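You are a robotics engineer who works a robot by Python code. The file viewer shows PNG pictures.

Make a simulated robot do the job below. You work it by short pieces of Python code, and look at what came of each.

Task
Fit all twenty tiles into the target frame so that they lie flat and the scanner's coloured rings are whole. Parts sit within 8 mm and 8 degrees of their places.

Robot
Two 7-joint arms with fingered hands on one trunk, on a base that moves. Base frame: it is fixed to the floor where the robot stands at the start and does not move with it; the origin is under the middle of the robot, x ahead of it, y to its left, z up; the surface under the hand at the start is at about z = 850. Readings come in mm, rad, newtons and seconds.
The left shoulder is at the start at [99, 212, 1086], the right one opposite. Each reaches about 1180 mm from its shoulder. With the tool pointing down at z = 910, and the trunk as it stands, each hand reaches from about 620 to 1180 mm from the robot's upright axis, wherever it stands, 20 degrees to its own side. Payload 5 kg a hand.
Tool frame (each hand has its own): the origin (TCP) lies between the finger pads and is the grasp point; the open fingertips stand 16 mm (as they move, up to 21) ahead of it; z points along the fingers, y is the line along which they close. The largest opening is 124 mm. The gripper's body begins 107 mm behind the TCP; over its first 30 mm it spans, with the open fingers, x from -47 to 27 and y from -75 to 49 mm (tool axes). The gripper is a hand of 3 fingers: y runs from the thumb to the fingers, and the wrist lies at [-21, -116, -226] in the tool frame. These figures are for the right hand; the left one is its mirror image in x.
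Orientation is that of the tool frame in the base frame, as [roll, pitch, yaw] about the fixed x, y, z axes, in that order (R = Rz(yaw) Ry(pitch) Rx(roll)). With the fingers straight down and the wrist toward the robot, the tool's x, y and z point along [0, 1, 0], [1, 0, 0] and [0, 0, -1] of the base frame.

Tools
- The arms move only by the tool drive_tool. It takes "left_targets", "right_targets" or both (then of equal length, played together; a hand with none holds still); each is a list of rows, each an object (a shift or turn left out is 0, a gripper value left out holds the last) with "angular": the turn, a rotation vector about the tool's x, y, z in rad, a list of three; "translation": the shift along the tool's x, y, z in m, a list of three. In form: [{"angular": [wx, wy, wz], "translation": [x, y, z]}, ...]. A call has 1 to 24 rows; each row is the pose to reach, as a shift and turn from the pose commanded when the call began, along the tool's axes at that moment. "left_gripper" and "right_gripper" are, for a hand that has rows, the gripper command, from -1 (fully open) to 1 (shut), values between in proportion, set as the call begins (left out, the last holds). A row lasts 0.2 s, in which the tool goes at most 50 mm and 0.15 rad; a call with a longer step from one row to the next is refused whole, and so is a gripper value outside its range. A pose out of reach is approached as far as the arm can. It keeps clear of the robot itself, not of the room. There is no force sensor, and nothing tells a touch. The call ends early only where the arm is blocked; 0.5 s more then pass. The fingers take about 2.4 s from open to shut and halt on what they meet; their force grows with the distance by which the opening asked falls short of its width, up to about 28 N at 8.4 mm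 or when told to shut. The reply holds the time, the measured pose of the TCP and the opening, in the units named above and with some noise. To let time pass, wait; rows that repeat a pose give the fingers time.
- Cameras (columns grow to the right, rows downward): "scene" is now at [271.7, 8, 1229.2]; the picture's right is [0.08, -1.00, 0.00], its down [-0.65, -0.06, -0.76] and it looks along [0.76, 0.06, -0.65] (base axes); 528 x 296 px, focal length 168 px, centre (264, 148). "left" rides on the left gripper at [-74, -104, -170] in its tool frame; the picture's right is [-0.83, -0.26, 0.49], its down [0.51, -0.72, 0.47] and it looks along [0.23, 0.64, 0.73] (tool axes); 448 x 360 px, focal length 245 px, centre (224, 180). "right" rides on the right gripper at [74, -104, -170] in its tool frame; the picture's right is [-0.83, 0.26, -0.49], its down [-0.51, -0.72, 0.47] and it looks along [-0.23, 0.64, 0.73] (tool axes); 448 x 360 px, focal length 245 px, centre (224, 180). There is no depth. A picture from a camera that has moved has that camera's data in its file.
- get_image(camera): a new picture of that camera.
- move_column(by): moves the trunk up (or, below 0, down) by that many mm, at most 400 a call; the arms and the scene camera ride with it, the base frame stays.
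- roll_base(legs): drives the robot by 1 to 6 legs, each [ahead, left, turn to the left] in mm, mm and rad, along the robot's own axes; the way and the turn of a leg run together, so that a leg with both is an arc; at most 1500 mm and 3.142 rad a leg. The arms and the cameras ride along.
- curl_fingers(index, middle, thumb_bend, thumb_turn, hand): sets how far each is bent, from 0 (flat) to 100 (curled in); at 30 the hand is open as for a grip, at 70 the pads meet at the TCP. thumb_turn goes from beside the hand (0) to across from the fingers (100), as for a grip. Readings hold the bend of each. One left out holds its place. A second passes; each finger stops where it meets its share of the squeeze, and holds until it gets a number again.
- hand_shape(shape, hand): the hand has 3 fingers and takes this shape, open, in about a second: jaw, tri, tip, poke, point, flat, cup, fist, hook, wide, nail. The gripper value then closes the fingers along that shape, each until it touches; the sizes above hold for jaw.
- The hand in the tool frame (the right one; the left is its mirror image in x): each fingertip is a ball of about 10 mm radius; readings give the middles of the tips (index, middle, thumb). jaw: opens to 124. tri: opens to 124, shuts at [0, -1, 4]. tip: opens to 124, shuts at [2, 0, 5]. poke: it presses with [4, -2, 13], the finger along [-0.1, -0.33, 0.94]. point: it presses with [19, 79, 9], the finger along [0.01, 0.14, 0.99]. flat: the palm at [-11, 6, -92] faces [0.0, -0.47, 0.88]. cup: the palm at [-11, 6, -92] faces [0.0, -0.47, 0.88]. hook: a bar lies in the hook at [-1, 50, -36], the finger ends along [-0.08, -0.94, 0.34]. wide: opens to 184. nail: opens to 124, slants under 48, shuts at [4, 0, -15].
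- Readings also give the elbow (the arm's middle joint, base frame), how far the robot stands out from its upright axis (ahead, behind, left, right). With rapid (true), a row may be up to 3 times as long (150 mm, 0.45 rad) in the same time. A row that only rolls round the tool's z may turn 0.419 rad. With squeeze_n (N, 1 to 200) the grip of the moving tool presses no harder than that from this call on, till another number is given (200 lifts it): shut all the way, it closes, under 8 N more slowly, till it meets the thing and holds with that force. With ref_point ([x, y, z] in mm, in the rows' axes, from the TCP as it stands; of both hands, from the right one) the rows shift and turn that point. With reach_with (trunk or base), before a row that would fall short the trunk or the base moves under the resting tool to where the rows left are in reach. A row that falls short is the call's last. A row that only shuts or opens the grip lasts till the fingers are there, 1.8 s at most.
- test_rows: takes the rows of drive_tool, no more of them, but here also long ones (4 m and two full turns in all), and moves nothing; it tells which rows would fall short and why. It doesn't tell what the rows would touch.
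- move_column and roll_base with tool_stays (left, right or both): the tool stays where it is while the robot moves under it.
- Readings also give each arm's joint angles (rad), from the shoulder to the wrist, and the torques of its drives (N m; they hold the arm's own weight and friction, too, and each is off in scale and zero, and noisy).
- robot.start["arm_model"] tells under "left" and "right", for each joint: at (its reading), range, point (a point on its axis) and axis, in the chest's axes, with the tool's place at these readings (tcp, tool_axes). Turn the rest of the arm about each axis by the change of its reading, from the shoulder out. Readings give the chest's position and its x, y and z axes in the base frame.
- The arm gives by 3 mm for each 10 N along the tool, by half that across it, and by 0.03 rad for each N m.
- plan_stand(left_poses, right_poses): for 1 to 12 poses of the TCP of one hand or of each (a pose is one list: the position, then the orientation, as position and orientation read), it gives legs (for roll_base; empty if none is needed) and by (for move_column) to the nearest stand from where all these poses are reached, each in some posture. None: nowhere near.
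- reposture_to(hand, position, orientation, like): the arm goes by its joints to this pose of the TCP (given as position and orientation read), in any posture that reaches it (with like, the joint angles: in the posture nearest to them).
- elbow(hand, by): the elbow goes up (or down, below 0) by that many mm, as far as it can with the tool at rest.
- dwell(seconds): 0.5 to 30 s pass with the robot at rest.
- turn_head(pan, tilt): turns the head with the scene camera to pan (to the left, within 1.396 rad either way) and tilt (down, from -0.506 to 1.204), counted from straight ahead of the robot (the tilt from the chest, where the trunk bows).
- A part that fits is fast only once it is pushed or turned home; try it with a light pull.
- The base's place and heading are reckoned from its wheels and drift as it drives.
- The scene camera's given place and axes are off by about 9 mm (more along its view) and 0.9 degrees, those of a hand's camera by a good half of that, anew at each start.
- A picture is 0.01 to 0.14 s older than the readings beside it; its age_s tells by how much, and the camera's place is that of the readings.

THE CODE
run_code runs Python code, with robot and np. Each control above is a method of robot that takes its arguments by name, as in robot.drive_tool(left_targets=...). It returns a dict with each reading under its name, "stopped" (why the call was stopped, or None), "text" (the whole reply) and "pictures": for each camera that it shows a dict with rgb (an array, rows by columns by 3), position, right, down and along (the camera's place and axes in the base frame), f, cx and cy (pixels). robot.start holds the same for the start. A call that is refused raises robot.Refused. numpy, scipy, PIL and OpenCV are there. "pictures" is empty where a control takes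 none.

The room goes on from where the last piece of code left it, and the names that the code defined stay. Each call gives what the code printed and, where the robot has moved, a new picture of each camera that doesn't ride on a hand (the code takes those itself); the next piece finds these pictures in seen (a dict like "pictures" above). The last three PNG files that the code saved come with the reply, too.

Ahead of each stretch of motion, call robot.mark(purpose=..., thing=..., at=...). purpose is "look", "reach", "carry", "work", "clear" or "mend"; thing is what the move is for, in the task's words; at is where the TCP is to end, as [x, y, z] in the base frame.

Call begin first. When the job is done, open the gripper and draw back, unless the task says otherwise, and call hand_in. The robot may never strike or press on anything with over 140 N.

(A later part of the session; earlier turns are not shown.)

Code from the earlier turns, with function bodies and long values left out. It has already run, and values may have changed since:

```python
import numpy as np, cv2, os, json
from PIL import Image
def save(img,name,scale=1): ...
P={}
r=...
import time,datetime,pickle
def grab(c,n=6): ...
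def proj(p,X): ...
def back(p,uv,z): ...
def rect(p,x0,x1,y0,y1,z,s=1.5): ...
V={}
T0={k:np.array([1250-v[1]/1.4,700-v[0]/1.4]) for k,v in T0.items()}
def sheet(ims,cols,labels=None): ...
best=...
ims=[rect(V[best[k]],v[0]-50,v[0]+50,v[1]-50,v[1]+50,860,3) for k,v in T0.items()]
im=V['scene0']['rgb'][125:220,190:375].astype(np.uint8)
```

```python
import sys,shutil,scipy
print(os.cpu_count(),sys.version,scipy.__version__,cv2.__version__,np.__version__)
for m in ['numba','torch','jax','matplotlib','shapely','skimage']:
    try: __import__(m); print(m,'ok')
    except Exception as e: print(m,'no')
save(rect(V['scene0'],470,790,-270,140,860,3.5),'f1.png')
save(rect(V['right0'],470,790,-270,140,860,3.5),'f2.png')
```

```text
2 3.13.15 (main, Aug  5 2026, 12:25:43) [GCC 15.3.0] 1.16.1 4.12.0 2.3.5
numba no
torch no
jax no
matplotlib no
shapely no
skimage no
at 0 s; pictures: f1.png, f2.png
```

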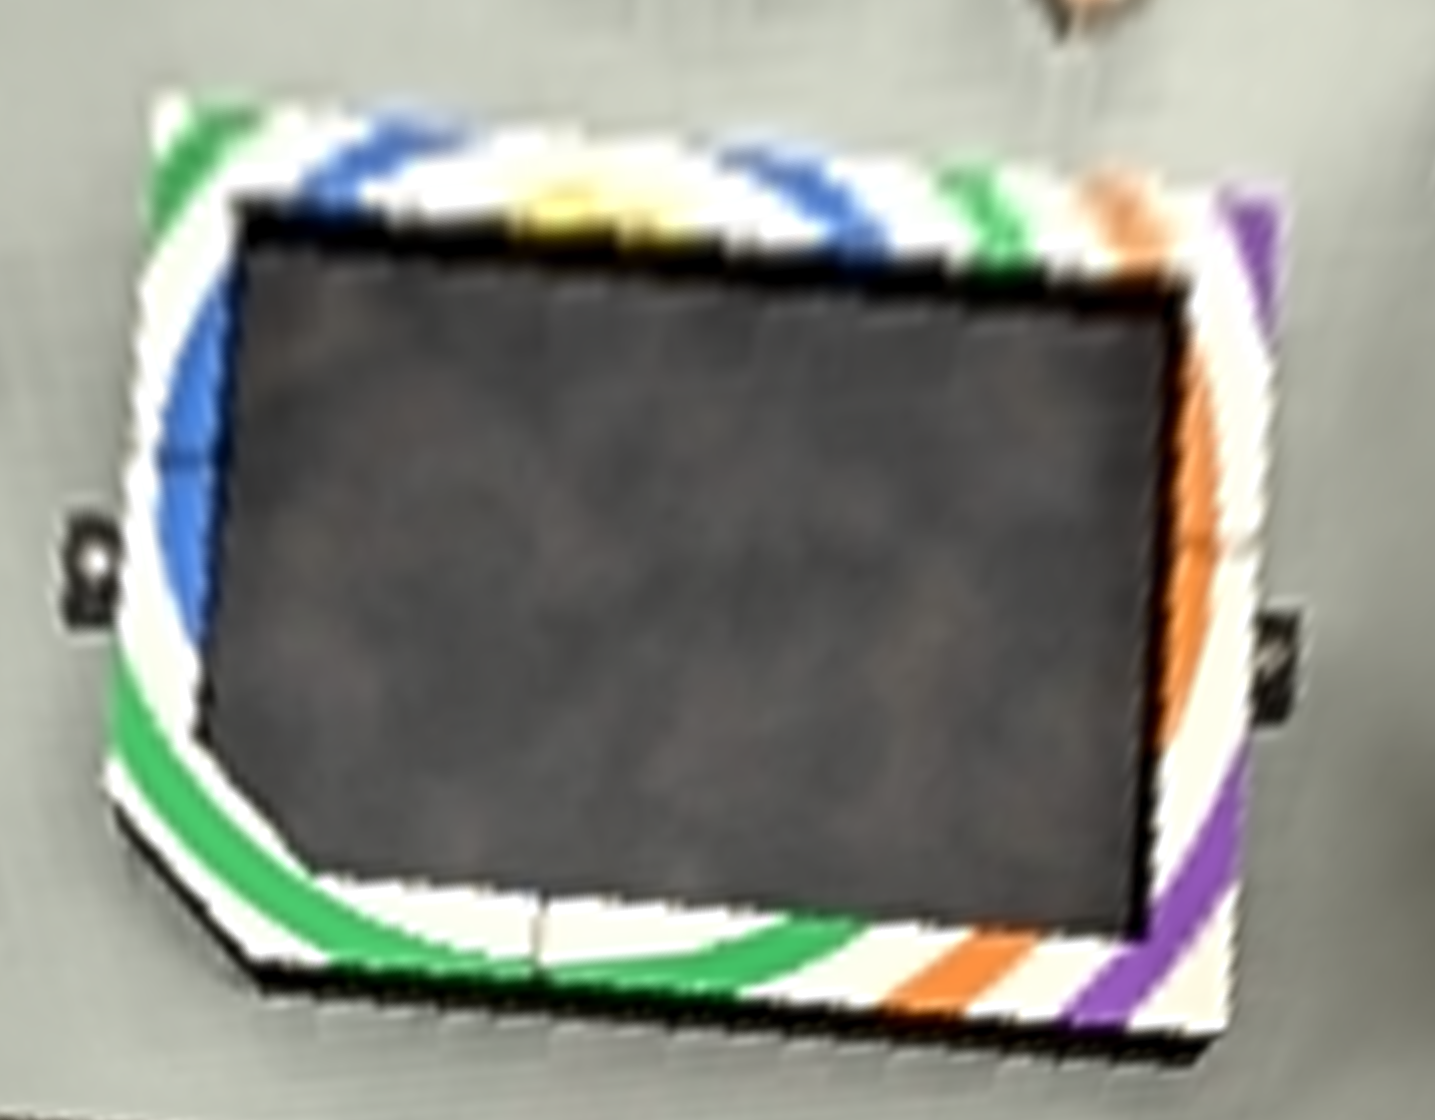

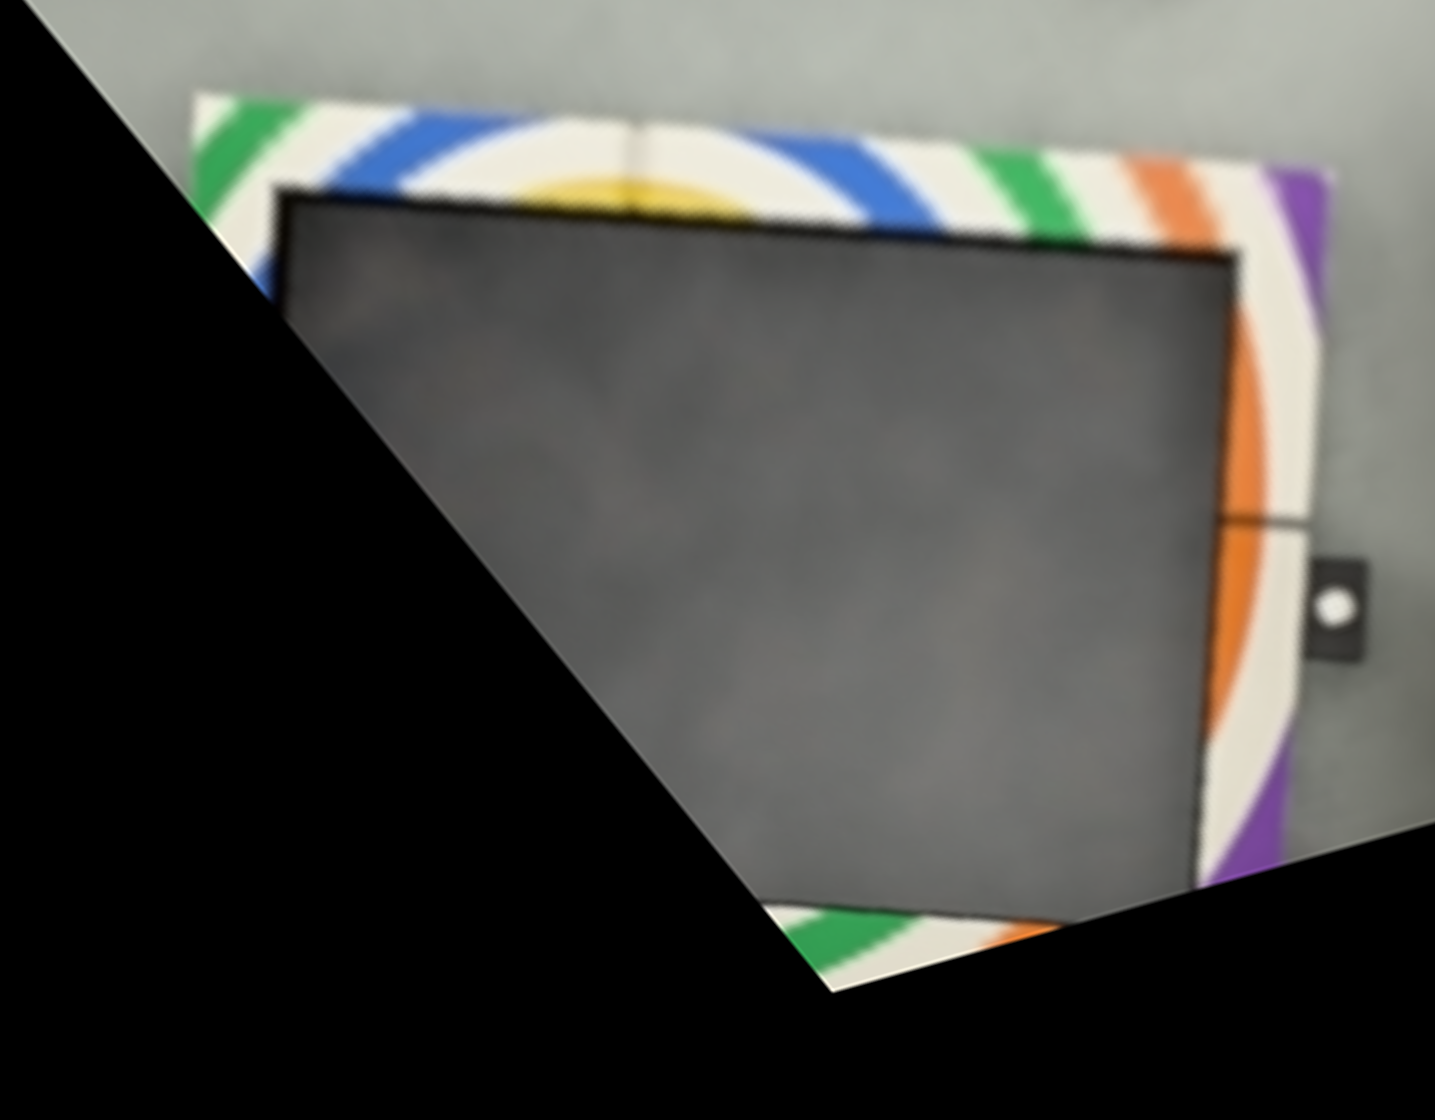

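```python
raw={
'a':[(30,155),(140,36),(270,150),(228,228),(180,243)],
'b':[(332,125),(470,48),(552,120),(515,230),(368,195)],
'c':[(638,88),(858,78),(855,115),(725,255),(708,255)],
'd':[(1005,65),(1078,55),(1133,163),(1020,232),(980,218)],
'e':[(1340,65),(1430,75),(1430,195),(1305,220),(1260,170)],
'g':[(330,440),(345,392),(515,360),(562,462),(455,540)],
'h':[(785,350),(848,383),(778,545),(672,510),(657,452),(675,392)],
'i':[(1135,350),(1130,495),(1040,537),(985,520),(953,485),(955,395)],
'j':[(1225,432),(1418,347),(1467,445),(1455,485),(1360,548),(1235,457)],
'k':[(52,710),(160,635),(210,665),(226,820),(148,872)],
'l':[(372,640),(535,720),(518,808),(375,826)],
'm':[(690,652),(865,748),(830,805),(722,825),(645,748)],
'n':[(985,630),(1125,692),(1140,755),(1040,865),(985,810)],
'o':[(1348,630),(1390,628),(1430,790),(1293,832),(1265,803)],
'p':[(143,965),(248,1037),(246,1068),(177,1133),(50,1055),(45,1025)],
'q':[(492,955),(535,980),(540,1090),(492,1133),(380,1098),(370,1030)],
'r':[(670,975),(828,966),(852,998),(803,1122),(752,1145),(675,1108),(655,1070)],
's':[(945,1020),(1078,958),(1112,1010),(1112,1070),(1068,1145),(960,1100)],
't':[(1330,935),(1452,1100),(1298,1132),(1245,1010)]}
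names=list(T0)
def area(P): 
    x,y=P.T; return 0.5*np.sum(x*np.roll(y,-1)-y*np.roll(x,-1))
def cent(P):
    x,y=P.T; c=x*np.roll(y,-1)-y*np.roll(x,-1); return np.array([((x+np.roll(x,-1))*c).sum(),((y+np.roll(y,-1))*c).sum()])/(3*c.sum())
PW={}
for k,v in raw.items():
    i=names.index(k); v=np.array(v,float)-[i%5*300+150,i//5*300+150]
    W=T0[k]+np.stack([-v[:,1],-v[:,0]],1)/3
    if area(W)<0: W=W[::-1]
    PW[k]=W
    print(k,round(area(W)),np.linalg.norm(np.roll(W,-1,0)-W,axis=1).round())
print(sum(area(W) for W in PW.values()))
cols=np.array([[238,232,215],[30,30,28],[205,45,38],[238,200,60],[45,100,195],[50,160,80],[232,125,60],[130,70,165]],float)
def ringlab(r):
    k=np.floor((r-4)/33).astype(int); f=(r-4)-k*33
    L=np.where((f<16.3)&(k>=1)&(k<=6),k+1,0); L[r<17.5]=1
    return L
from scipy.optimize import minimize
RC={}
for k,W in PW.items():
    p=V[best[k]]; c=cent(W)
    g=np.stack(np.meshgrid(np.arange(-45,45,1.5),np.arange(-45,45,1.5)),-1).reshape(-1,2)+c
    ins=np.array([cv2.pointPolygonTest(W.astype(np.float32),tuple(map(float,x)),True)>1.5 for x in g]); g=g[ins]
    uv=proj(p,np.c_[g,np.full(len(g),860)]).astype(np.float32)-.5
    C=cv2.remap(p['rgb'].astype(np.float32),uv[None,:,0],uv[None,:,1],cv2.INTER_LINEAR)[0]
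    D=np.minimum(np.linalg.norm(C[:,None]-cols[None],axis=2),110)
    cand=np.stack(np.meshgrid(np.arange(-210,210,1.5),np.arange(-210,210,1.5)),-1).reshape(-1,2)+c
    cost=np.concatenate([D[np.arange(len(g))[None],ringlab(np.linalg.norm(cc[:,None]-g[None],axis=2))].mean(1) for cc in np.array_split(cand,40)])
    RC[k]=cand[cost.argmin()]
    print(k,(RC[k]-c).round(),np.linalg.norm(RC[k]-c).round(),cost.min().round(1))
```

```text
a 2944 [17. 30. 58. 54. 58.]
b 2739 [50. 39. 36. 53. 26.]
c 2491 [ 6. 64. 12. 73. 60.]
d 1934 [14. 44. 40. 25. 52.]
e 2113 [22. 42. 40. 30. 44.]
g 2820 [44. 37. 58. 17. 53.]
h 2679 [21. 20. 37. 59. 24. 39.]
i 2863 [30. 16. 19. 33. 48. 62.]
j 3036 [52. 38. 14. 37. 70.  9.]
k 2768 [31. 52. 19. 44. 63.]
l 2353 [48. 30. 61. 62.]
m 2418 [36. 37. 22. 67. 35.]
n 2630 [26. 50. 22. 51. 60.]
o 2194 [13. 48. 56. 14. 64.]
p 2174 [10. 50. 32. 10. 42. 38.]
q 2341 [23. 39. 21. 37. 17. 48.]
r 2892 [14. 28. 19. 44. 13. 53. 32.]
s 2319 [39. 29. 20. 21. 49. 27.]
t 2425 [44. 52. 68. 38.]
48132.44444444432
a [-162.  -46.] 169.0 67.7
b [ 78. -69.] 104.0 58.9
c [-54. -42.] 68.0 49.0
d [39.  2.] 39.0 63.8
e [-78.   8.] 78.0 57.1
g [ -9. -64.] 65.0 69.9
h [22. 92.] 94.0 55.0
i [-21.   9.] 23.0 56.4
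j [-64.  21.] 68.0 47.6
k [ 112. -105.] 154.0 48.8
l [  -2. -150.] 150.0 56.7
m [-124.  -22.] 127.0 54.8
n [ 62. -78.] 99.0 65.6
o [-141.   30.] 144.0 43.7
p [  33. -100.] 106.0 44.5
q [ 6. 52.] 53.0 56.1
r [96. -6.] 96.0 37.8
s [-48.   0.] 48.0 65.9
t [ 57. 102.] 117.0 59.5
at 0 s; pictures: none, as the robot has not moved
```

```python
def R2(a): return np.array([[np.cos(a),-np.sin(a)],[np.sin(a),np.cos(a)]])
FI=np.array([[78,-174],[78,102],[-80,102],[-117,65],[-117,-174]],float)
ks=list(PW)
res=2.0
gu,gv=np.meshgrid(np.arange(-130,92,res),np.arange(-186,116,res),indexing='ij'); G=np.stack([gu.ravel(),gv.ravel()],1)
def edges_of(W):
    e=np.roll(W,-1,0)-W; n=np.stack([e[:,1],-e[:,0]],1); n/=np.linalg.norm(n,axis=1)[:,None]; return n,(n*W).sum(1)
def inside(W,G,m=0):
    n,d=edges_of(W); return ((G@n.T-d)<m).all(1)
fin=inside(FI,G)
cands={}
import scipy.sparse as sp
for k in ks:
    L=[];M=[];O=[]
    W=PW[k]-RC[k]; c=cent(W)
    for a in np.radians(np.arange(0,360,1.5)):
        Q=W@R2(a).T
        if not inside(FI,cent(Q)[None],-12)[0]: continue
        m=inside(Q,G,-0.5); out=area(Q)*0.96/res**2-(m&fin).sum()
        if out>70: continue
        L.append(a);M.append(m&fin);O.append(max(out,0))
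    cands[k]=(np.array(L),sp.csr_matrix(np.array(M).astype(np.float32)),np.array(O)); print(k,len(L),end='; ')
OV={(a,b):(cands[a][1]@cands[b][1].T).toarray() for a in ks for b in ks if a!=b}
rng=np.random.default_rng(0)
sols=[]
for trial in range(60):
    s={k:rng.integers(len(cands[k][0])) for k in ks}
    for T in np.geomspace(120,3,250):
        for k in ks:
            E=cands[k][2]*1.5+sum(OV[(k,b)][:,s[b]] for b in ks if b!=k)
            s[k]=np.argmin(E/T-rng.gumbel(size=len(E)))
    E=sum(cands[k][2][s[k]]*1.5+0.5*sum(OV[(k,b)][s[k],s[b]] for b in ks if b!=k) for k in ks)
    sols.append((E,dict(s)))
sols.sort(key=lambda x:x[0]); print([round(x[0]) for x in sols[:15]])
def draw_sol(PP,tex=None,s=4):
    im=np.zeros((int(230*s),int(310*s),3),np.uint8)
    f=lambda Q:np.stack([(118-Q[:,1])*s,(95-Q[:,0])*s],1)
    U,Vv=np.meshgrid(95-(np.arange(im.shape[0])+.5)/s,118-(np.arange(im.shape[1])+.5)/s,indexing='ij'); GG=np.stack([U.ravel(),Vv.ravel()],1)
    for k,Q in PP.items():
        if tex:
            m=inside(Q,GG); p,Rm,t,z=tex[k]
            uv=proj(p,np.c_[GG[m]@Rm.T+t,np.full(m.sum(),z)]).astype(np.float32)-.5
            from scipy.ndimage import map_coordinates
            im.reshape(-1,3)[m]=np.clip(np.stack([map_coordinates(p['rgb'][...,c],[uv[:,1],uv[:,0]],order=1) for c in range(3)],1),0,255)
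    for k,Q in PP.items():
        cv2.polylines(im,[(f(Q)*16).astype(np.int32)],True,(255,0,255),1,cv2.LINE_AA,4)
        cv2.putText(im,k,tuple(f(cent(Q)[None])[0].astype(int)),cv2.FONT_HERSHEY_SIMPLEX,1,(0,255,255),2)
    cv2.polylines(im,[(f(FI)*16).astype(np.int32)],True,(0,255,255),1,cv2.LINE_AA,4)
    return im
s=sols[0][1]
ang={k:cands[k][0][s[k]] for k in ks}
PP={k:(PW[k]-RC[k])@R2(ang[k]).T for k in ks}
save(draw_sol(PP,{k:(V[best[k]],R2(-ang[k]),RC[k],860) for k in ks}),'sol.png')
```

```text
a 6; b 86; c 200; d 240; e 190; g 196; h 126; i 240; j 195; k 40; l 43; m 54; n 106; o 47; p 92; q 240; r 123; s 240; t 58; [125, 168, 181, 216, 275, 291, 308, 332, 336, 342, 344, 356, 358, 370, 382]
at 0 s; pictures: sol.png
```

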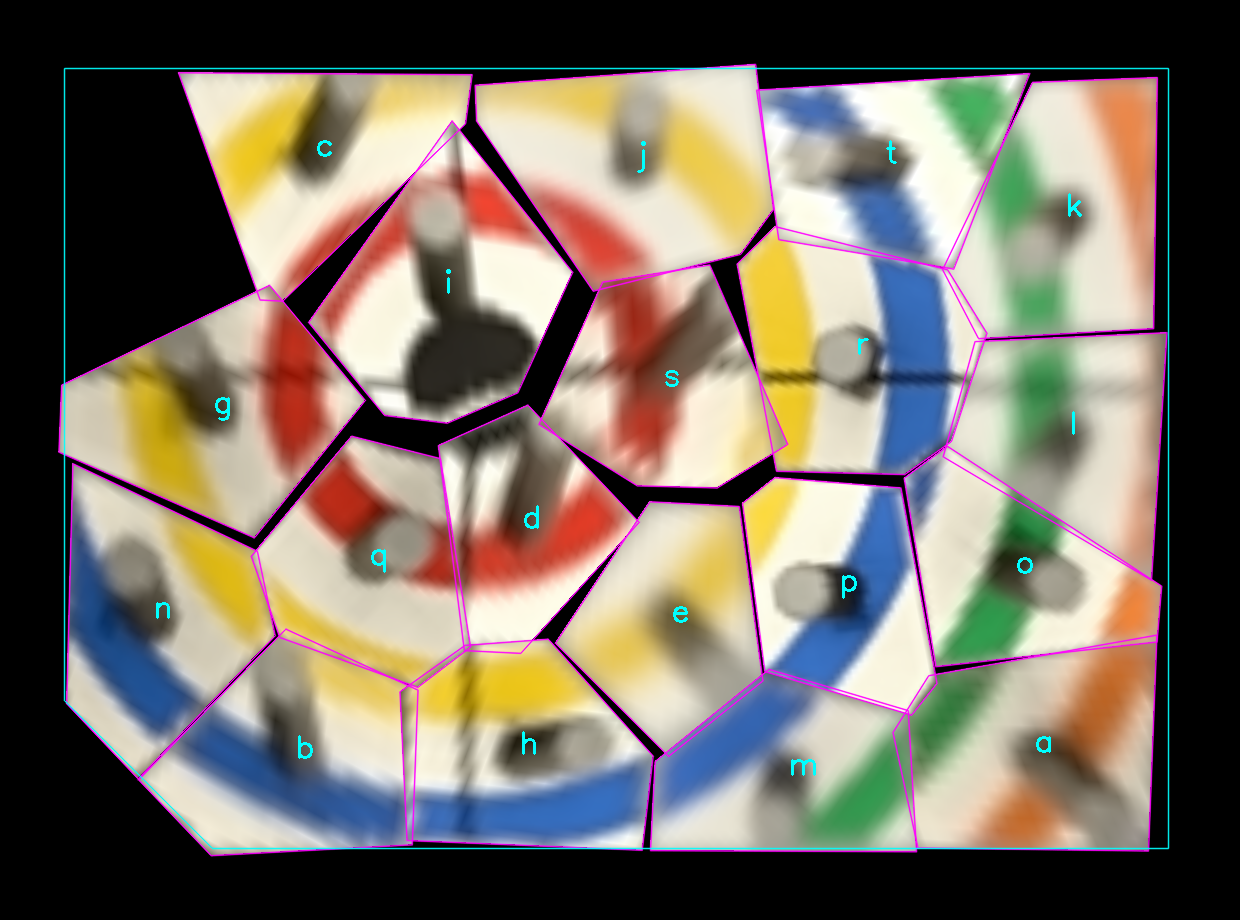

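```python
src=r'''
import numpy as np, cv2, scipy.linalg as sla
from scipy.spatial.transform import Rotation as Rot
X={}; PR={}; VIEWS={}
def setp(n,v,sig=None,mean=None):
    X[n]=np.atleast_1d(np.array(v,float))
    if sig is not None: PR[n]=(X[n].copy() if mean is None else np.array(mean,float),np.ones(len(X[n]))*np.array(sig,float))
TOPO=dict(f='C1 B1 V1 B13',c='B1 B2 V3 V2 V1',j='B2 B3 V6 V5 V4 V3',t='B3 B4 V7 V6',k='B4 C2 B5 V8 V7',l='B5 B6 V9 V8',o='B6 B7 V25 V10 V9',a='B7 C3 B8 V24 V25',m='B8 B9 V22 V23 V24',h='B9 B10 V19 V20 V21 V22',b='B10 C4 B11 V18 V19',n='B11 C5 B12 V17 V18',g='B12 B13 V1 V2 V16 V17',i='V2 V3 V4 V14 V15 V16',s='V4 V5 V11 V12 V13 V14',r='V5 V6 V7 V8 V9 V10 V11',p='V10 V25 V24 V23 V12 V11',e='V12 V23 V22 V21 V13',d='V13 V21 V20 V15 V14',q='V15 V20 V19 V18 V17 V16')
TOPO={k:v.split()[::-1] for k,v in TOPO.items()}
BS={1:(1,2),2:(1,2),3:(1,2),4:(1,2),5:(2,3),6:(2,3),7:(2,3),8:(3,4),9:(3,4),10:(3,4),11:(4,5),12:(5,1),13:(5,1)}
def corner(i):
    ut,ub,vl,vr,c1,c2=X['fr']
    return np.array([None,(ut,vl),(ut,vr),(ub,vr),(ub,vl-c1),(ub+c2,vl)][i])
def vert(n):
    if n[0]=='V': return X[n]
    if n[0]=='C': return corner(int(n[1:]))
    a,b=BS[int(n[1:])]; a=corner(a); b=corner(b); return a+(b-a)/np.linalg.norm(b-a)*X[n][0]
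def edges_of(W):
    e=np.roll(W,-1,0)-W; n=np.stack([e[:,1],-e[:,0]],1); n/=np.linalg.norm(n,axis=1)[:,None]; return n,(n*W).sum(1)
def inset(W,g):
    n,d=edges_of(W); d=d-g; n0=np.roll(n,1,0); d0=np.roll(d,1)
    det=n0[:,0]*n[:,1]-n0[:,1]*n[:,0]
    return np.stack([(d0*n[:,1]-d*n0[:,1])/det,(n0[:,0]*d-n[:,0]*d0)/det],1)
def cent(P):
    x,y=P.T; c=x*np.roll(y,-1)-y*np.roll(x,-1); return np.array([((x+np.roll(x,-1))*c).sum(),((y+np.roll(y,-1))*c).sum()])/(3*c.sum())
def cell(k): return np.array([vert(n) for n in TOPO[k]])
def poly(k):
    T=TOPO[k]; g=np.array([X['gap'][1] if (T[i][0]!='V' and T[(i+1)%len(T)][0]!='V') else X['gap'][0] for i in range(len(T))])
    return inset(cell(k),g)
def finner(): return np.array([corner(i) for i in (5,4,3,2,1)])
def knob(k): return cent(poly(k))+X['kn_'+k]
ORG={}
# geom: 0:20 vertices, 20:22 knob, 22 knob r, 23 knob h, 24 thickness, 25 outer height, 26 half line width, 27:40 radii ; z=0 at top face
def geom(k):
    g=np.zeros(40)
    if k=='F':
        I=finner(); g[:10]=I.ravel(); g[10:20]=inset(I,-X['rim'][[0,1,0,0,0]]).ravel(); g[24]=X['fh'][0]-X['fh'][1]; g[25]=X['fh'][0]
    else:
        P=poly(k); g[:P.size]=P.ravel(); g[20:22]=cent(P)+X['kn_'+k]; g[22:24]=X['knob']; g[24]=X['th'][0]
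    g[26]=X['lw'][0]; g[27:]=X['rad']; return g
def gdeps(k):
    if k=='F': return ['fr','rim','fh','lw','rad']
    return [n for n in TOPO[k] if n[0]!='C']+['fr','gap','kn_'+k,'knob','th','lw','rad']
def T6(p):
    T=np.eye(4); T[:3,:3]=cv2.Rodrigues(np.array(p[3:6],float))[0]; T[:3,3]=p[:3]; return T
def Tz(x,y,z,a):
    c,s=np.cos(a),np.sin(a); return np.array([[c,-s,0,x],[s,c,0,y],[0,0,1,z],[0,0,0,1.]])
def inv(T):
    S=np.eye(4); S[:3,:3]=T[:3,:3].T; S[:3,3]=-T[:3,:3].T@T[:3,3]; return S
BASE={}
def Tframe(): p=X['pF']; return Tz(p[0],p[1],X['zt'][0]+X['fh'][0],p[2])
def Tmount(v):
    return T6(X['st_'+v['stand']])@v['Tm']@T6(X['vn_'+v['name']])
def Tcam(v): return Tmount(v)@v['Tmc']@T6(X['cal_'+v['cam']])
def Tobj(k,key):
    if k=='F': return Tframe()
    p=X[key]; o=Tz(-ORG[k][0],-ORG[k][1],0,0)
    if key[0]=='t': return Tz(p[0],p[1],X['zt'][0]+X['th'][0],p[2])@o
    if key[0]=='p': return Tframe()@Tz(ORG[k][0],ORG[k][1],X['fh'][1]+X['th'][0]-X['fh'][0],0)@T6(p)@o
    if key[0]=='h': return Tmount(BASE[key+'_v'])@BASE[key]@T6(p)@o
def Tco(v,k,key):
    if key[0]=='h': return inv(v['Tmc']@T6(X['cal_'+v['cam']]))@BASE[key]@T6(X[key])@Tz(-ORG[k][0],-ORG[k][1],0,0)
    return inv(Tcam(v))@Tobj(k,key)
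def pdeps(v,k,key):
    if key[0]=='h': return ['cal_'+v['cam'],key]
    d=['cal_'+v['cam'],'vn_'+v['name'],'st_'+v['stand'],'zt']
    if k=='F': return d+['pF','fh']
    if key[0]=='t': return d+[key,'th']
    return d+[key,'pF','fh','th']
def foc(v): return v['f']*(1+X['f_'+v['cam']][0])
def pr(v,C): return foc(v)*C[...,:2]/C[...,2:3]+v['c']
def ap(T,P): return P@T[:3,:3].T+T[:3,3]
NL=32
def toplab(P,g):
    r=np.hypot(P[:,0],P[:,1]); i=np.searchsorted(g[27:],r)
    L=np.where(i%2==0,i//2+1,0); L[(np.abs(P[:,0])<g[26])|(np.abs(P[:,1])<g[26])]=1
    return L
def prism(o,d,W,z0,z1):
    n,c=edges_of(W); den=np.c_[d[:,:2]@n.T,d[:,2],-d[:,2]].astype(np.float32); num=np.r_[c-n@o[:2],z1-o[2],o[2]-z0].astype(np.float32)
    den[np.abs(den)<1e-9]=1e-9; t=num/den
    ti=np.where(den<0,t,-1e9); to=np.where(den>0,t,1e9)
    fi=ti.argmax(1); fo=to.argmin(1); a=np.arange(len(d))
    return ti[a,fi],fi,to[a,fo],fo
def cast1(k,g,T,dc):
    Ti=inv(T); o=Ti[:3,3]; d=dc@Ti[:3,:3].T
    L=np.full(len(d),-1); D=np.full(len(d),1e9)
    if k=='F':
        ti,fi,to,fo=prism(o,d,g[10:20].reshape(5,2),-g[25],0); h=(ti<to)&(ti>0)
        D[h]=ti[h]; L[h]=8+fi[h]; top=np.where(h&(fi==5))[0]; dd=d[top]
        L[top]=toplab(o+dd*ti[top,None],g)
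        a,fa,b,fb=prism(o,dd,g[:10].reshape(5,2),-g[24],0); h=(a<b)&(fa==5)
        D[top[h]]=b[h]; L[top[h]]=np.where(fb[h]==6,31,14+fb[h])
        return L,D
    n=len(TOPO[k]); ti,fi,to,fo=prism(o,d,g[:2*n].reshape(n,2),-g[24],0); h=(ti<to)&(ti>0)
    D[h]=ti[h]; L[h]=8+fi[h]; top=h&(fi==n); L[top]=toplab(o+d[top]*ti[top,None],g)
    q=o[:2]-g[20:22]; A=(d[:,:2]**2).sum(1)+1e-12; B=d[:,:2]@q; disc=B*B-A*(q@q-g[22]**2); i=np.where(disc>0)[0]
    s=np.sqrt(disc[i]); t0=(-B[i]-s)/A[i]; t1=(-B[i]+s)/A[i]; tt=(g[23]-o[2])/d[i,2]; tb=-o[2]/d[i,2]
    te=np.maximum(t0,tt); h=(te<np.minimum(t1,tb))&(te>0); i=i[h]; te=te[h]
    P=q+d[i,:2]*te[:,None]; sd=(P[:,0]*q[1]-P[:,1]*q[0])/g[22]/np.linalg.norm(q)
    D[i]=te; L[i]=np.where(tt[h]>=t0[h],20,21+np.clip(((sd+1)*1.5).astype(int),0,2))
    return L,D
def scene(v,only=None):
    S=[]; H,W=v['rgb'].shape[:2]
    for k,key in v['inst'].items():
        if only is not None and k not in only: continue
        g=geom(k); T=Tco(v,k,key)
        if k=='F': Q=g[10:20].reshape(5,2); P=np.r_[np.c_[Q,np.zeros(5)],np.c_[Q,np.full(5,-g[25])]]
        else:
            n=len(TOPO[k]); Q=g[:2*n].reshape(n,2); P=np.r_[np.c_[Q,np.zeros(n)],np.c_[Q,np.full(n,-g[24])],np.c_[g[20:22]+g[22]*np.array([[1,1],[1,-1],[-1,1],[-1,-1]]),np.full(4,g[23])]]
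        C=ap(T,P)
        if C[:,2].min()<20:
            if k!='F' or C[:,2].max()<20: continue
            bb=np.array([0,0,W,H])
        else: uv=pr(v,C); bb=np.r_[uv.min(0)-1,uv.max(0)+1]
        if bb[2]<0 or bb[3]<0 or bb[0]>W or bb[1]>H: continue
        S.append((k,key,g,T,bb))
    return S
def cast(v,S,uv):
    L=np.full(len(uv),-1); D=np.full(len(uv),1e9); f=foc(v); u=uv[:,0].copy(); w=uv[:,1].copy()
    for j,(k,key,g,T,bb) in enumerate(S):
        i=np.where((u>bb[0])&(u<bb[2])&(w>bb[1])&(w<bb[3]))[0]
        if not len(i): continue
        l,d=cast1(k,g,T,np.c_[(uv[i]-v['c'])/f,np.ones(len(i))]); h=d<D[i]; D[i[h]]=d[h]; L[i[h]]=l[h]+j*NL
    return L+1,D
def coverage(v,S,ss=4):
    H,W=v['rgb'].shape[:2]; gy,gx=np.mgrid[0:H+1,0:W+1]
    Lc=cast(v,S,np.c_[gx.ravel(),gy.ravel()].astype(float))[0].reshape(H+1,W+1)
    e=(Lc[:-1,:-1]!=Lc[1:,:-1])|(Lc[:-1,:-1]!=Lc[:-1,1:])|(Lc[:-1,:-1]!=Lc[1:,1:])
    e=cv2.dilate(e.astype(np.uint8),np.ones((3,3),np.uint8))>0
    y,x=np.where(e); n=21; o=np.c_[(np.arange(n)+.5)/n,((np.arange(n)*13)%n+.5)/n]
    Ls=cast(v,S,(np.c_[x,y][:,None]+o[None]).reshape(-1,2))[0]
    y2,x2=np.where(~e)
    import scipy.sparse as sp
    M=sp.csc_matrix((np.r_[np.full(len(Ls),1/n),np.ones(len(y2))].astype(np.float32),(np.r_[np.repeat(y*W+x,n),y2*W+x2],np.r_[Ls,Lc[y2,x2]])),shape=(H*W,len(S)*NL+1))
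    return M
YC=np.array([[.299,.587,.114],[-.169,-.331,.5],[.5,-.419,-.081]],np.float32); YCi=np.linalg.inv(YC)
PSF={'left':[0.45,0.3,1.2,0.8],'right':[1.0,0.0,1.5,1.2],'scene':[0.45,0.5,1.2,0.8]}
def gb(a,s): return cv2.GaussianBlur(a,(0,0),s,borderType=cv2.BORDER_REPLICATE) if s>0.05 else a
def psfY(a,cam):
    s,k,s2,_=PSF[cam]; b=gb(a,s); return b+k*(b-gb(b,s2)) if k else b
def psf(im,cam): return np.dstack([psfY(np.ascontiguousarray(im[...,0]),cam),gb(np.ascontiguousarray(im[...,1:]),PSF[cam][3])])
COL=np.array([[238,232,215],[30,30,28],[205,45,38],[238,200,60],[45,100,195],[50,160,80],[232,125,60],[130,70,165]],np.float32)
def synth(v,S,M=None,fit=True):
    H,W=v['rgb'].shape[:2]; I=v['rgb'].astype(np.float32)@YC.T; cam=v['cam']
    if M is None: M=coverage(v,S)
    n=M.shape[1]; lab=np.r_[-1,np.tile(np.arange(NL),len(S))]; own=np.r_[-1,np.repeat(np.arange(len(S)),NL)]
    isF=np.array([False]+[S[j][0]=='F' for j in own[1:]],bool)
    C=np.zeros((n,3),np.float32); top=(lab>=0)&(lab<8)
    C[top]=COL[lab[top]]; C[(lab>=8)]=[110,105,90]; C[(lab>=8)&isF]=[15,15,12]; C[lab==20]=[160,157,145]; C[(lab>20)&(lab<24)]=[85,82,70]; C[lab==31]=[80,80,80]; C[0]=[160,165,152]
    C=C@YC.T; ok=(~v['mask']).astype(np.float32)
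    cls=[lab==-1,lab==31,top]; cov=[(M@c.astype(np.float32)).reshape(H,W) for c in cls]
    gains=[np.ones((H,W,3),np.float32) for c in cls]; rest=~(cls[0]|cls[1]|cls[2])
    def comp():
        im=(M@(C*rest[:,None])).reshape(H,W,3)
        for c,gn in zip(cls[2:],gains[2:]): im=im+(M@(C*c[:,None])).reshape(H,W,3)*gn
        for i in (0,1): im=im+cov[i][...,None]*bg[i]
        return im
    sb=max(PSF[cam][0],0.6); bg=[]
    for i in (0,1):
        w=ok*np.clip((gb(cov[i],sb)-0.97)/0.03,0,1); c0=C[cls[i]][0] if cls[i].any() else C[0]
        if w.sum()>20:
            c0=np.median(I[w>0.5],0) if (w>0.5).any() else c0
            w=w*(np.abs(I[...,1:]-c0[1:]).max(2)<12)*(I[...,0]<c0[0]*1.5+15)*(I[...,0]>c0[0]*0.35)
        w=w.astype(np.float32); Iw=I*w[...,None]
        b=(gb(Iw,6)+1e-3*c0)/(gb(w,6)+1e-3)[...,None]; bg.append(((gb(Iw,1.5)+0.01*b)/(gb(w,1.5)+0.01)[...,None]).astype(np.float32))
    if fit:
        import scipy.sparse as sp
        used=np.where((np.asarray(M.sum(0)).ravel()>0.5)&~cls[0]&~cls[1])[0]
        rows=[];colsi=[];vy=[];vc=[]
        for j,l in enumerate(used):
            idx=M.indices[M.indptr[l]:M.indptr[l+1]]; y,x=idx//W,idx%W; y0,y1,x0,x1=max(y.min()-4,0),min(y.max()+5,H),max(x.min()-4,0),min(x.max()+5,W)
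            a=np.zeros((y1-y0,x1-x0),np.float32); a[y-y0,x-x0]=M.data[M.indptr[l]:M.indptr[l+1]]
            ay=psfY(a,cam); ac=gb(a,PSF[cam][3]); yy,xx=np.where((np.abs(ay)>0.004)|(ac>0.004))
            rows.append((yy+y0)*W+xx+x0); colsi.append(np.full(len(yy),j)); vy.append(ay[yy,xx]); vc.append(ac[yy,xx])
        if len(used):
          rows=np.concatenate(rows); colsi=np.concatenate(colsi)
          By=sp.csr_matrix((np.concatenate(vy),(rows,colsi)),shape=(H*W,len(used))); Bc=sp.csr_matrix((np.concatenate(vc),(rows,colsi)),shape=(H*W,len(used)))
          C0=C.copy()
          for it in range(3):
            P=psf(comp(),cam); r=I-P; w=(ok/(1+(r**2).sum(2)/(50 if it==0 else 25)**2)).ravel(); r=r.reshape(-1,3)
            for B,ch in ((By,[0]),(Bc,[1,2])):
                Bw=B.multiply(w[:,None]).tocsr(); lam=np.where(top[used],0.6,0.25)
                A=(B.T@Bw).toarray()+np.diag(lam); C[np.ix_(used,ch)]+=np.linalg.solve(A,Bw.T@r[:,ch]+lam[:,None]*(C0-C)[np.ix_(used,ch)])
            C[:,0]=np.clip(C[:,0],0,270)
            if it==0:
                for l in range(8):
                    u=used[lab[used]==l]
                    if len(u): ww=np.asarray(M[:,u].T@ok.ravel()).ravel()+1e-3; C0[lab==l]=(C[u]*ww[:,None]).sum(0)/ww.sum()
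            if it>=1:
                im=comp(); P=psf(im,cam); fl=np.abs(gb(im[...,0].copy(),sb*1.3)-im[...,0])<4
                w2=(ok*fl*(gb(cov[2],sb)>0.97)*(np.abs(I[...,0]/np.maximum(P[...,0],5)-1)<0.4)).astype(np.float32)
                gains[2]=gains[2]*((gb(w2*I[...,0]*P[...,0],2.0)+600)/(gb(w2*P[...,0]**2,2.0)+600))[...,None]
    P=psf(comp(),cam); P[...,0]=np.clip(P[...,0],0,255)
    return I,P,C,bg,lab,own
# samples: rows (type,idx,t,h)
def lin(k,s):
    N=len(s); A=np.zeros((N,3,40)); b=np.zeros((N,3)); tg=np.zeros((N,3)); ty=s[:,0].astype(int); ix=s[:,1].astype(int); t=s[:,2]; h=s[:,3]
    n=5 if k=='F' else len(TOPO[k])
    i=np.where(ty==0)[0]; a=ix[i]; c=(a//n)*n+(a+1)%n
    for d in (0,1): A[i,d,2*a+d]=1-t[i]; A[i,d,2*c+d]=t[i]
    A[i,2,np.where(a>=n,25,24)]=-h[i]
    i=np.where(ty==1)[0]; A[i,0,27+ix[i]]=np.cos(t[i]); A[i,1,27+ix[i]]=np.sin(t[i])
    i=np.where(ty==2)[0]; b[i,ix[i]]=t[i]; A[i,1-ix[i],26]=h[i]
    i=np.where((ty==3)|(ty==4))[0]; A[i,0,20]=1; A[i,1,21]=1; A[i,0,22]=np.cos(t[i]); A[i,1,22]=np.sin(t[i]); A[i,2,23]=h[i]
    return A,b
def samples(k,g,T,step):
    n=5 if k=='F' else len(TOPO[k]); out=[]; Q=g[:20].reshape(10,2)
    def add(ty,ix,t,h,dt,dh=0):
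        t,h=np.broadcast_arrays(t,h); out.append(np.c_[np.full(len(t),ty),np.full(len(t),ix),t,h,np.full(len(t),dt),np.full(len(t),dh)])
    for a in range(10 if k=='F' else n):
        L=np.linalg.norm(Q[(a//n)*n+(a+1)%n]-Q[a]); m=max(int((L-step*.5)/step),1); e=min(step*.25/L,.25); dt=(1-2*e)/m
        for h in (0,1): add(0,a,e+(np.arange(m)+.5)*dt,h,dt)
    def ins(P):
        nn,d=edges_of(Q[:n]); s=(P@nn.T-d).max(1)
        if k!='F': return s<-step*.5
        nn,d=edges_of(Q[5:]); return (s>step*.5)&((P@nn.T-d).max(1)<-step*.5)
    for i,r in enumerate(g[27:]):
        t=np.arange(0,2*np.pi,step/r); add(1,i,t[ins(r*np.c_[np.cos(t),np.sin(t)])],0,step/r)
    for ax in (0,1):
        t=np.arange(-210,150,step); P=np.zeros((len(t),2)); P[:,ax]=t
        for h in (-1,1): add(2,ax,t[ins(P)&(np.abs(t)>g[27]+2)],h,step)
    if k!='F':
        m=max(int(2*np.pi*g[22]/step),6)
        for h in (0,1): add(3,0,np.arange(m)*2*np.pi/m,h,2*np.pi/m)
        q=inv(T)[:2,3]-g[20:22]; a=np.arctan2(q[1],q[0]); da=np.arccos(min(g[22]/np.linalg.norm(q),1)); m=max(int(g[23]/step),2)
        for sg in (-1,1): add(4,0,a+sg*da,(np.arange(m)+.5)/m,0,1/m)
    return np.concatenate(out)
def bil(im,uv):
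    sh=uv.shape[:-1]; u=(uv.reshape(-1,2)-.5).astype(np.float32); N=len(u); pad=(-N)%1000; u=np.r_[u,np.zeros((pad,2),np.float32)].reshape(-1,1000,2)
    o=cv2.remap(im,u[...,0],u[...,1],cv2.INTER_LINEAR,borderMode=cv2.BORDER_REPLICATE)
    return o.reshape((-1,)+im.shape[2:])[:N].reshape(sh+im.shape[2:])
def measure(v,blur=0,only=None):
    S=scene(v,only); v['obs']={}
    if not S: return
    I,P,C,bg,lab,own=synth(v,S); H,W=I.shape[:2]; cam=v['cam']; v['syn']=np.clip(P@YCi.T,0,255).astype(np.uint8)
    ok=(~v['mask']).astype(np.float32); r=gb((I-P)*ok[...,None],blur); bad=cv2.dilate(v['mask'].astype(np.uint8),np.ones((3,3),np.uint8)).astype(np.float32)
    sy=np.sqrt(PSF[cam][0]**2+0.25+blur**2); sc=np.sqrt(PSF[cam][3]**2+0.25+blur**2)
    js=np.linspace(-2,2,9)*sy; ly=np.exp(-js**2/2/sy**2)/2.5066/sy*(1+0.6*PSF[cam][1]*(blur==0)); lc=np.exp(-js**2/2/sc**2)/2.5066/sc; Ls=np.c_[ly,lc,lc]; wc=np.array([1,.6,.6])
    for j,(k,key,g,T,bb) in enumerate(S):
        dist=np.linalg.norm(ap(T,np.r_[ORG.get(k,[-20,-36]),0])); step=max(3.5*dist/foc(v),3.5)
        s=samples(k,g,T,step); U=[]
        for o in (-.35,0,.35):
            s2=s[:,:4].copy(); s2[:,2]+=o*s[:,4]; s2[:,3]+=o*s[:,5]; A,b=lin(k,s2); Cc=ap(T,A@g+b); U.append(pr(v,Cc))
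            if o==0: z=Cc[:,2]
        U=np.stack(U,1); tg=U[:,2]-U[:,0]; ln=np.linalg.norm(tg,axis=1)/.7+1e-9; nr=np.c_[tg[:,1],-tg[:,0]]/(ln[:,None]*.7)
        m=(z>20)&(U[:,1,0]>3)&(U[:,1,0]<W-3)&(U[:,1,1]>3)&(U[:,1,1]<H-3)&(ln>.5)
        s,U,nr,ln,z=s[m],U[m],nr[m],ln[m],z[m]
        if not len(s): continue
        La,Da=cast(v,S,(U-.06*nr[:,None]).reshape(-1,2)); Lb,Db=cast(v,S,(U+.06*nr[:,None]).reshape(-1,2)); La=La.reshape(-1,3); Lb=Lb.reshape(-1,3)
        m=(La!=Lb).all(1)&(np.minimum(Da,Db).reshape(-1,3)[:,1]>z-2)&((own[La[:,1]]==j)|(own[Lb[:,1]]==j))
        s,U,nr,ln,z,La,Lb=s[m],U[m],nr[m],ln[m],z[m],La[m],Lb[m]
        if not len(s): continue
        def col(L):
            c=C[L]; c=np.where((L==0)[...,None],bil(bg[0],U),c); return np.where((lab[L]==31)[...,None],bil(bg[1],U),c)
        dc=col(La)-col(Lb); Q=U[:,:,None]+js[None,None,:,None]*nr[:,None,None]; rr=bil(r,Q); Tm=dc[:,:,None]*Ls[None,None]
        den=(Tm**2*wc).sum((1,2,3))+1e-6; d=(Tm*rr*wc).sum((1,2,3))/den
        rs=np.sqrt(((rr-d[:,None,None,None]*Tm)**2*wc).sum(3).mean((1,2))); con=np.sqrt((dc**2*wc).sum(2).mean(1))+1e-3
        sig=np.sqrt(0.10**2+((6+rs*1.5)/con*sy*1.3)**2)*np.sqrt(3.5/np.minimum(ln,3.5))
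        sig*=np.where(s[:,0]>=3,1.5,1)*np.where((s[:,0]==0)&(s[:,3]==1),2,1)*np.where(s[:,0]==2,1.5,1)
        m=(bil(bad,Q).max((1,2))<.1)&(con>15); d=np.clip(d,-2.5*sy,2.5*sy)
        if m.sum(): v['obs'][k]=dict(s=s[m,:4],n=nr[m],c=((U[:,1]*nr).sum(1)+d)[m],sig=sig[m],uv=U[m,1],d=d[m])
def ba(vs,free,iters=3,rob=2.0,extra=None,cov=False,infl=1.5):
    free=[n for n in dict.fromkeys(free)]; off={}; N=0
    for n in free: off[n]=N; N+=len(X[n])
    for it in range(iters):
        Hs=np.zeros((N,N)); gr=np.zeros(N); G={}; tot=0; cnt=0
        for v in vs:
            for k,ob in v['obs'].items():
                key=v['inst'][k]
                if k not in G:
                    g=geom(k); J=[]; ix=[]
                    for n in gdeps(k):
                        if n in off:
                            for a in range(len(X[n])): X[n][a]+=1e-4; J.append((geom(k)-g)/1e-4); X[n][a]-=1e-4; ix.append(off[n]+a)
                    G[k]=(g,np.array(J).reshape(-1,40).T,ix)
                g,Jg,ixg=G[k]; T=Tco(v,k,key); Ti=inv(T); Jp=[]; ixp=[]
                for n in pdeps(v,k,key):
                    if n in off:
                        for a in range(len(X[n])):
                            X[n][a]+=1e-6; D=(Tco(v,k,key)@Ti-np.eye(4))/1e-6; X[n][a]-=1e-6; Jp.append([D[0,3],D[1,3],D[2,3],D[2,1],D[0,2],D[1,0]]); ixp.append(off[n]+a)
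                A,b=lin(k,ob['s']); Cc=ap(T,A@g+b); f=foc(v); nr=ob['n']; xy=(Cc[:,:2]*nr).sum(1)/Cc[:,2]
                r=f*xy+nr@v['c']-ob['c']; dC=np.c_[nr,-xy]*(f/Cc[:,2:3]); ob['r']=r
                J=[np.c_[dC,np.cross(Cc,dC)]@np.array(Jp).reshape(-1,6).T,np.einsum('ni,nij->nj',dC@T[:3,:3],A)@Jg]; ix=ixp+ixg
                if 'f_'+v['cam'] in off: J.append((v['f']*xy)[:,None]); ix=ix+[off['f_'+v['cam']]]
                J=np.concatenate(J,1); w=1/ob['sig']**2/(1+(r/ob['sig']/rob)**2)/infl**2*v.get('w',1); tot+=(w*r*r).sum()*infl**2; cnt+=len(r)
                ix=np.array(ix,int); np.add.at(Hs,(ix[:,None],ix[None]),J.T@(J*w[:,None])); np.add.at(gr,ix,J.T@(w*r))
        for n in free:
            i=np.arange(off[n],off[n]+len(X[n]))
            if n in PR: m,s=PR[n]; Hs[i,i]+=1/s**2; gr[i]+=(X[n]-m)/s**2
            else: Hs[i,i]+=1e-2
        for fn,deps in (extra or []):
            r=fn(); J=[]; ix=[]
            for n in deps:
                if n in off:
                    for a in range(len(X[n])): X[n][a]+=1e-6; J.append((fn()-r)/1e-6); X[n][a]-=1e-6; ix.append(off[n]+a)
            if ix: J=np.array(J).T; Hs[np.ix_(ix,ix)]+=J.T@J; gr[ix]+=J.T@r
        sc=1/np.sqrt(np.diag(Hs)); Hn=Hs*sc[:,None]*sc[None]; dx=-sc*np.linalg.solve(Hn,gr*sc)
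        for n in free: X[n]+=dx[off[n]:off[n]+len(X[n])]
    if cov:
        sd=np.sqrt(np.diag(np.linalg.inv(Hn)))*sc; return tot/max(cnt,1),{n:sd[off[n]:off[n]+len(X[n])] for n in free}
    return tot/max(cnt,1)
'''
open('vis.py','w').write(src)
sys.path.insert(0,os.getcwd())
import importlib,vis
from vis import *
from scipy.spatial.transform import Rotation as Rot
np.set_printoptions(precision=3,suppress=True,linewidth=160)
for i in range(4):
    r=robot.get_image(camera='left'); p=r['pictures']['left']; print(p['position'],p['along'],r['left_position'],r['left_orientation'],r['robot x, y, heading'],r['left_joint angles'])
```

```text
Traceback (most recent call last):
  File "code7", line 311, in <module>
    r=robot.get_image(camera='left'); p=r['pictures']['left']; print(p['position'],p['along'],r['left_position'],r['left_orientation'],r['robot x, y, heading'],r['left_joint angles'])
                                                                                              ~^^^^^^^^^^^^^^^^^
KeyError: 'left_position'
at 0 s; pictures: none, as the robot has not moved
```

```python
for i in range(3):
    r=robot.get_image(camera='left'); p=r['pictures']['left']; print(p['position'],p['along'],list(r.keys()), (p['rgb']-V['left0']['rgb']).std())
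pv=dict(B1=(178,68),B2=(473,68),B3=(757,68),B4=(1030,68),B5=(1168,332),B6=(1168,585),B7=(1168,637),B8=(917,848),B9=(648,848),B10=(410,848),B11=(140,775),B12=(65,457),B13=(65,385),
V1=(260,292),V2=(292,305),V3=(465,122),V4=(590,285),V5=(725,260),V6=(778,228),V7=(948,268),V8=(982,337),V9=(947,447),V10=(903,481),V11=(778,470),V12=(738,498),V13=(645,503),V14=(533,405),V15=(441,437),V16=(367,418),V17=(255,545),V18=(280,635),V19=(410,688),V20=(466,648),V21=(540,643),V22=(658,757),V23=(766,673),V24=(905,715),V25=(935,672))
setp('fr',[78,-117,102,-174,37,37],5)
for n,(a,b) in pv.items():
    q=np.array([95-b/4,118-a/4])
    if n[0]=='V': setp(n,q,4)
    else: setp(n,np.linalg.norm(q-corner(BS[int(n[1:])][0])),4)
setp('gap',[0.75,0.75],1); setp('rim',[25,25],3); setp('fh',[12,3],3); setp('th',8,3); setp('knob',[7.5,20],[2,5]); setp('lw',1,0.5); setp('zt',851,8)
setp('rad',[18]+[4+33*i+j for i in range(1,7) for j in (0,16.3)],2)
for k in TOPO: setp('kn_'+k,[0,0],2); ORG[k]=cent(poly(k))
setp('pF',[653,-46,-0.066],[30,30,.1])
setp('st_0',np.zeros(6),1e-6)
for c in ['scene','left','right']:
    setp('cal_'+c,np.zeros(6),[7,7,12,.014,.014,.014] if c=='scene' else [4,4,7,.008,.008,.008]); setp('f_'+c,0,0.003)
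def camT(p):
    R=np.stack([p['right'],p['down'],p['along']],1); u,_,vt=np.linalg.svd(R); T=np.eye(4); T[:3,:3]=u@vt; T[:3,3]=p['position']; return T
def poseT(pos,rpy):
    T=np.eye(4); T[:3,:3]=Rot.from_euler('xyz',rpy).as_matrix(); T[:3,3]=pos; return T
for h in ['left','right']:
    print(inv(poseT(robot.start[h+'_position'],robot.start[h+'_orientation']))@camT(V[h+'0']))
    am=robot.start['arm_model'][h]; Tc=np.eye(4); Tc[:3,:3]=np.array(robot.start['chest axes']).T; Tc[:3,3]=robot.start['chest position']
    Tt=np.eye(4); Tt[:3,:3]=np.array(am['tool_axes']).T; Tt[:3,3]=am['tcp']; print(inv(Tc@Tt)@camT(V[h+'0']))
```

```text
[ 581.5  300.9 1287.4] [ 0.64   0.231 -0.733] ['stopped', 'text', 'taken', 'pictures'] 0.93956584
[ 581.5  300.9 1287.4] [ 0.64   0.231 -0.733] ['stopped', 'text', 'taken', 'pictures'] 2.080792
[ 581.5  300.9 1287.4] [ 0.64   0.231 -0.733] ['stopped', 'text', 'taken', 'pictures'] 0.90570664
[[  -0.83     0.508    0.23   -73.506]
 [  -0.264   -0.722    0.64  -102.988]
 [   0.491    0.47     0.733 -170.035]
 [   0.       0.       0.       1.   ]]
[[  -0.83     0.508    0.231  -74.778]
 [  -0.263   -0.722    0.64  -104.855]
 [   0.492    0.471    0.733 -169.537]
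 [   0.       0.       0.       1.   ]]
[[  -0.83    -0.507   -0.233   72.093]
 [   0.262   -0.722    0.64  -104.041]
 [  -0.493    0.47     0.732 -171.598]
 [   0.       0.       0.       1.   ]]
[[  -0.83    -0.507   -0.231   71.855]
 [   0.262   -0.721    0.641 -105.417]
 [  -0.492    0.472    0.732 -170.46 ]
 [   0.       0.       0.       1.   ]]
at 0 s; pictures: none, as the robot has not moved
```

```python
def mkTmc(sg):
    al=np.array([0.2313*sg,0.6401,0.7327]); rt=np.array([-0.8299,-0.2631*sg,0.4919*sg]); dn=np.array([0.5077*sg,-0.7218,0.4703])
    return camT(dict(right=rt,down=dn,along=al,position=[-74*sg,-104,-170]))
TMC={'left':mkTmc(1),'right':mkTmc(-1),'scene':np.eye(4)}
STATE={k:'t_'+k for k in TOPO}; STATE['F']='F'
STAND='0'
def addview(name,p,mask=None,vsig=None):
    cam=p['cam']; v=dict(name=name,cam=cam,rgb=p['rgb'].astype(np.float32),f=float(p['f']),c=np.array([p['cx'],p['cy']],float),Tmc=TMC[cam],stand=STAND,obs={})
    v['Tm']=camT(p)@inv(TMC[cam]); v['mask']=np.zeros(v['rgb'].shape[:2],bool) if mask is None else mask.copy()
    v['inst']={k:s for k,s in STATE.items() if s is not None and not (s[0]=='h' and BASE[s+'_v']['cam']!=cam)}
    setp('vn_'+name,np.zeros(6),vsig or [.5,.5,.5,.001,.001,.001]); VIEWS[name]=v; return v
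def pmask(shape,polys,sc=3):
    m=np.zeros(shape[:2],np.uint8)
    for P in polys: cv2.fillPoly(m,[np.round(np.array(P)/sc).astype(np.int32)],1)
    return m>0
ML=pmask((360,448),[[(0,310),(350,255),(450,285),(490,340),(590,395),(650,480),(645,520),(575,565),(610,720),(650,780),(700,835),(735,850),(750,910),(785,970),(780,1040),(700,1050),(580,990),(540,910),(450,880),(220,710),(0,970)]])
MR=pmask((360,448),[[(1344,390),(1000,300),(900,315),(850,370),(765,410),(690,500),(700,545),(770,590),(725,740),(700,800),(660,850),(615,865),(595,935),(560,990),(580,1050),(650,1055),(755,1000),(790,935),(870,910),(1080,760),(1300,1080),(1344,1080)]])
addview('left0',V['left0'],ML); addview('right0',V['right0'],MR); addview('scene0',V['scene0'])
def fitrigid(A,B):
    a,b=A.mean(0),B.mean(0); H=(A-a).T@(B-b); th=np.arctan2(H[0,1]-H[1,0],H[0,0]+H[1,1]); return th,b-R2(th)@a
for k in TOPO:
    if k=='f': setp('t_f',[1020,-360,0],[50,50,3]); continue
    c=cent(PW[k]); setp('t_'+k,[c[0],c[1],-ang[k]],[50,50,3])
def coarse(v,ks=None,rad=10):
    # 2D shift search per object, gives point-like constraints
    out={}
    for S1 in scene(v,ks):
        k,key,g,T,bb=S1; I,P,*_=synth(v,[S1],fit=False); H,W=I.shape[:2]
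        x0,y0,x1,y1=max(int(bb[0])-2,0),max(int(bb[1])-2,0),min(int(bb[2])+3,W),min(int(bb[3])+3,H)
        w=np.array([1,2,2],np.float32); ok=np.pad(~v['mask'],rad).astype(np.float32); Ip=np.pad(I*w,((rad,rad),(rad,rad),(0,0)))
        M=coverage(v,[S1]); cv_=1-M[:,0].toarray().reshape(H,W); cv_=cv2.dilate(cv_,np.ones((5,5),np.uint8))[y0:y1,x0:x1]
        Pp=(P*w)[y0:y1,x0:x1]; E=np.zeros((2*rad+1,2*rad+1))
        for a in range(2*rad+1):
            for b in range(2*rad+1):
                o=ok[y0+a:y1+a,x0+b:x1+b]*cv_; E[a,b]=(np.linalg.norm(Ip[y0+a:y1+a,x0+b:x1+b]-Pp,axis=2)*o).sum()/(o.sum()+1e-3)+(1e3 if o.sum()<0.4*cv_.sum() or o.sum()<60 else 0)
        a,b=np.unravel_index(E.argmin(),E.shape)
        if E.min()<1e3: out[k]=(np.array([b-rad,a-rad],float),E.min())
    return out
for n in ['left0','right0','scene0']:
    v=VIEWS[n]; o=coarse(v,[k for k in STATE if k!='f'],7); print(n,{k:(a.tolist(),round(e)) for k,(a,e) in o.items()})
    v['obs']={}
    for k,(sh,e) in o.items():
        s=np.array([[0,a,0,0] for a in range(5 if k=='F' else len(TOPO[k]))]*2,float); A,b=lin(k,s); uv=pr(v,ap(Tco(v,k,v['inst'][k]),A@geom(k)+b))+sh
        nr=np.repeat(np.eye(2),len(s)//2,0); v['obs'][k]=dict(s=s,n=nr,c=(uv*nr).sum(1),sig=np.full(len(s),1.0),uv=uv)
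CAL=['cal_left','cal_right','cal_scene']; TT=['t_'+k for k in TOPO]
vs=list(VIEWS.values())
print(ba(vs,CAL+TT+['pF','zt'],5)); print([X[n] for n in CAL+['pF','zt']])
```

```text
left0 {'c': ([0.0, 0.0], 24), 'o': ([0.0, 0.0], 21), 'a': ([-1.0, 0.0], 25), 'h': ([0.0, 0.0], 27), 'b': ([0.0, 0.0], 23), 'n': ([0.0, 0.0], 26), 'g': ([0.0, 0.0], 26), 'i': ([1.0, 0.0], 34), 's': ([3.0, -2.0], 29), 'r': ([0.0, 0.0], 24), 'p': ([0.0, -1.0], 30), 'd': ([0.0, 0.0], 31), 'q': ([-1.0, 0.0], 25)}
right0 {'c': ([0.0, 2.0], 18), 'j': ([0.0, 0.0], 21), 'k': ([0.0, 0.0], 19), 'l': ([0.0, 0.0], 16), 'a': ([1.0, 6.0], 10), 'm': ([0.0, 0.0], 16), 'h': ([1.0, 3.0], 24), 'b': ([1.0, 3.0], 18), 'i': ([0.0, 2.0], 22), 'e': ([0.0, 0.0], 13), 'd': ([1.0, 1.0], 22), 'F': ([-6.0, -2.0], 9)}
scene0 {'c': ([-2.0, 2.0], 26), 'j': ([-3.0, 2.0], 34), 't': ([0.0, 0.0], 26), 'k': ([-4.0, 2.0], 34), 'l': ([-4.0, 3.0], 32), 'o': ([-2.0, 1.0], 21), 'a': ([-1.0, 1.0], 23), 'm': ([-4.0, 3.0], 34), 'h': ([-2.0, 1.0], 34), 'b': ([-2.0, 1.0], 26), 'n': ([-2.0, 1.0], 20), 'g': ([-1.0, 1.0], 21), 'i': ([-2.0, 2.0], 30), 's': ([-1.0, 0.0], 24), 'r': ([-2.0, 0.0], 29), 'p': ([-3.0, 1.0], 26), 'e': ([-3.0, 2.0], 28), 'd': ([-2.0, 2.0], 32), 'q': ([-3.0, 0.0], 24), 'F': ([-7.0, 1.0], 28)}
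0.09558960408807277
[array([-1.23 ,  1.282,  3.774,  0.001,  0.002, -0.001]), array([ 1.381,  0.522, -1.032,  0.004, -0.006,  0.007]), array([ 2.987, -0.311, -2.4  ,  0.009,  0.009, -0.01 ]), array([653.244, -33.936,  -0.063]), array([850.881])]
at 0 s; pictures: none, as the robot has not moved
```

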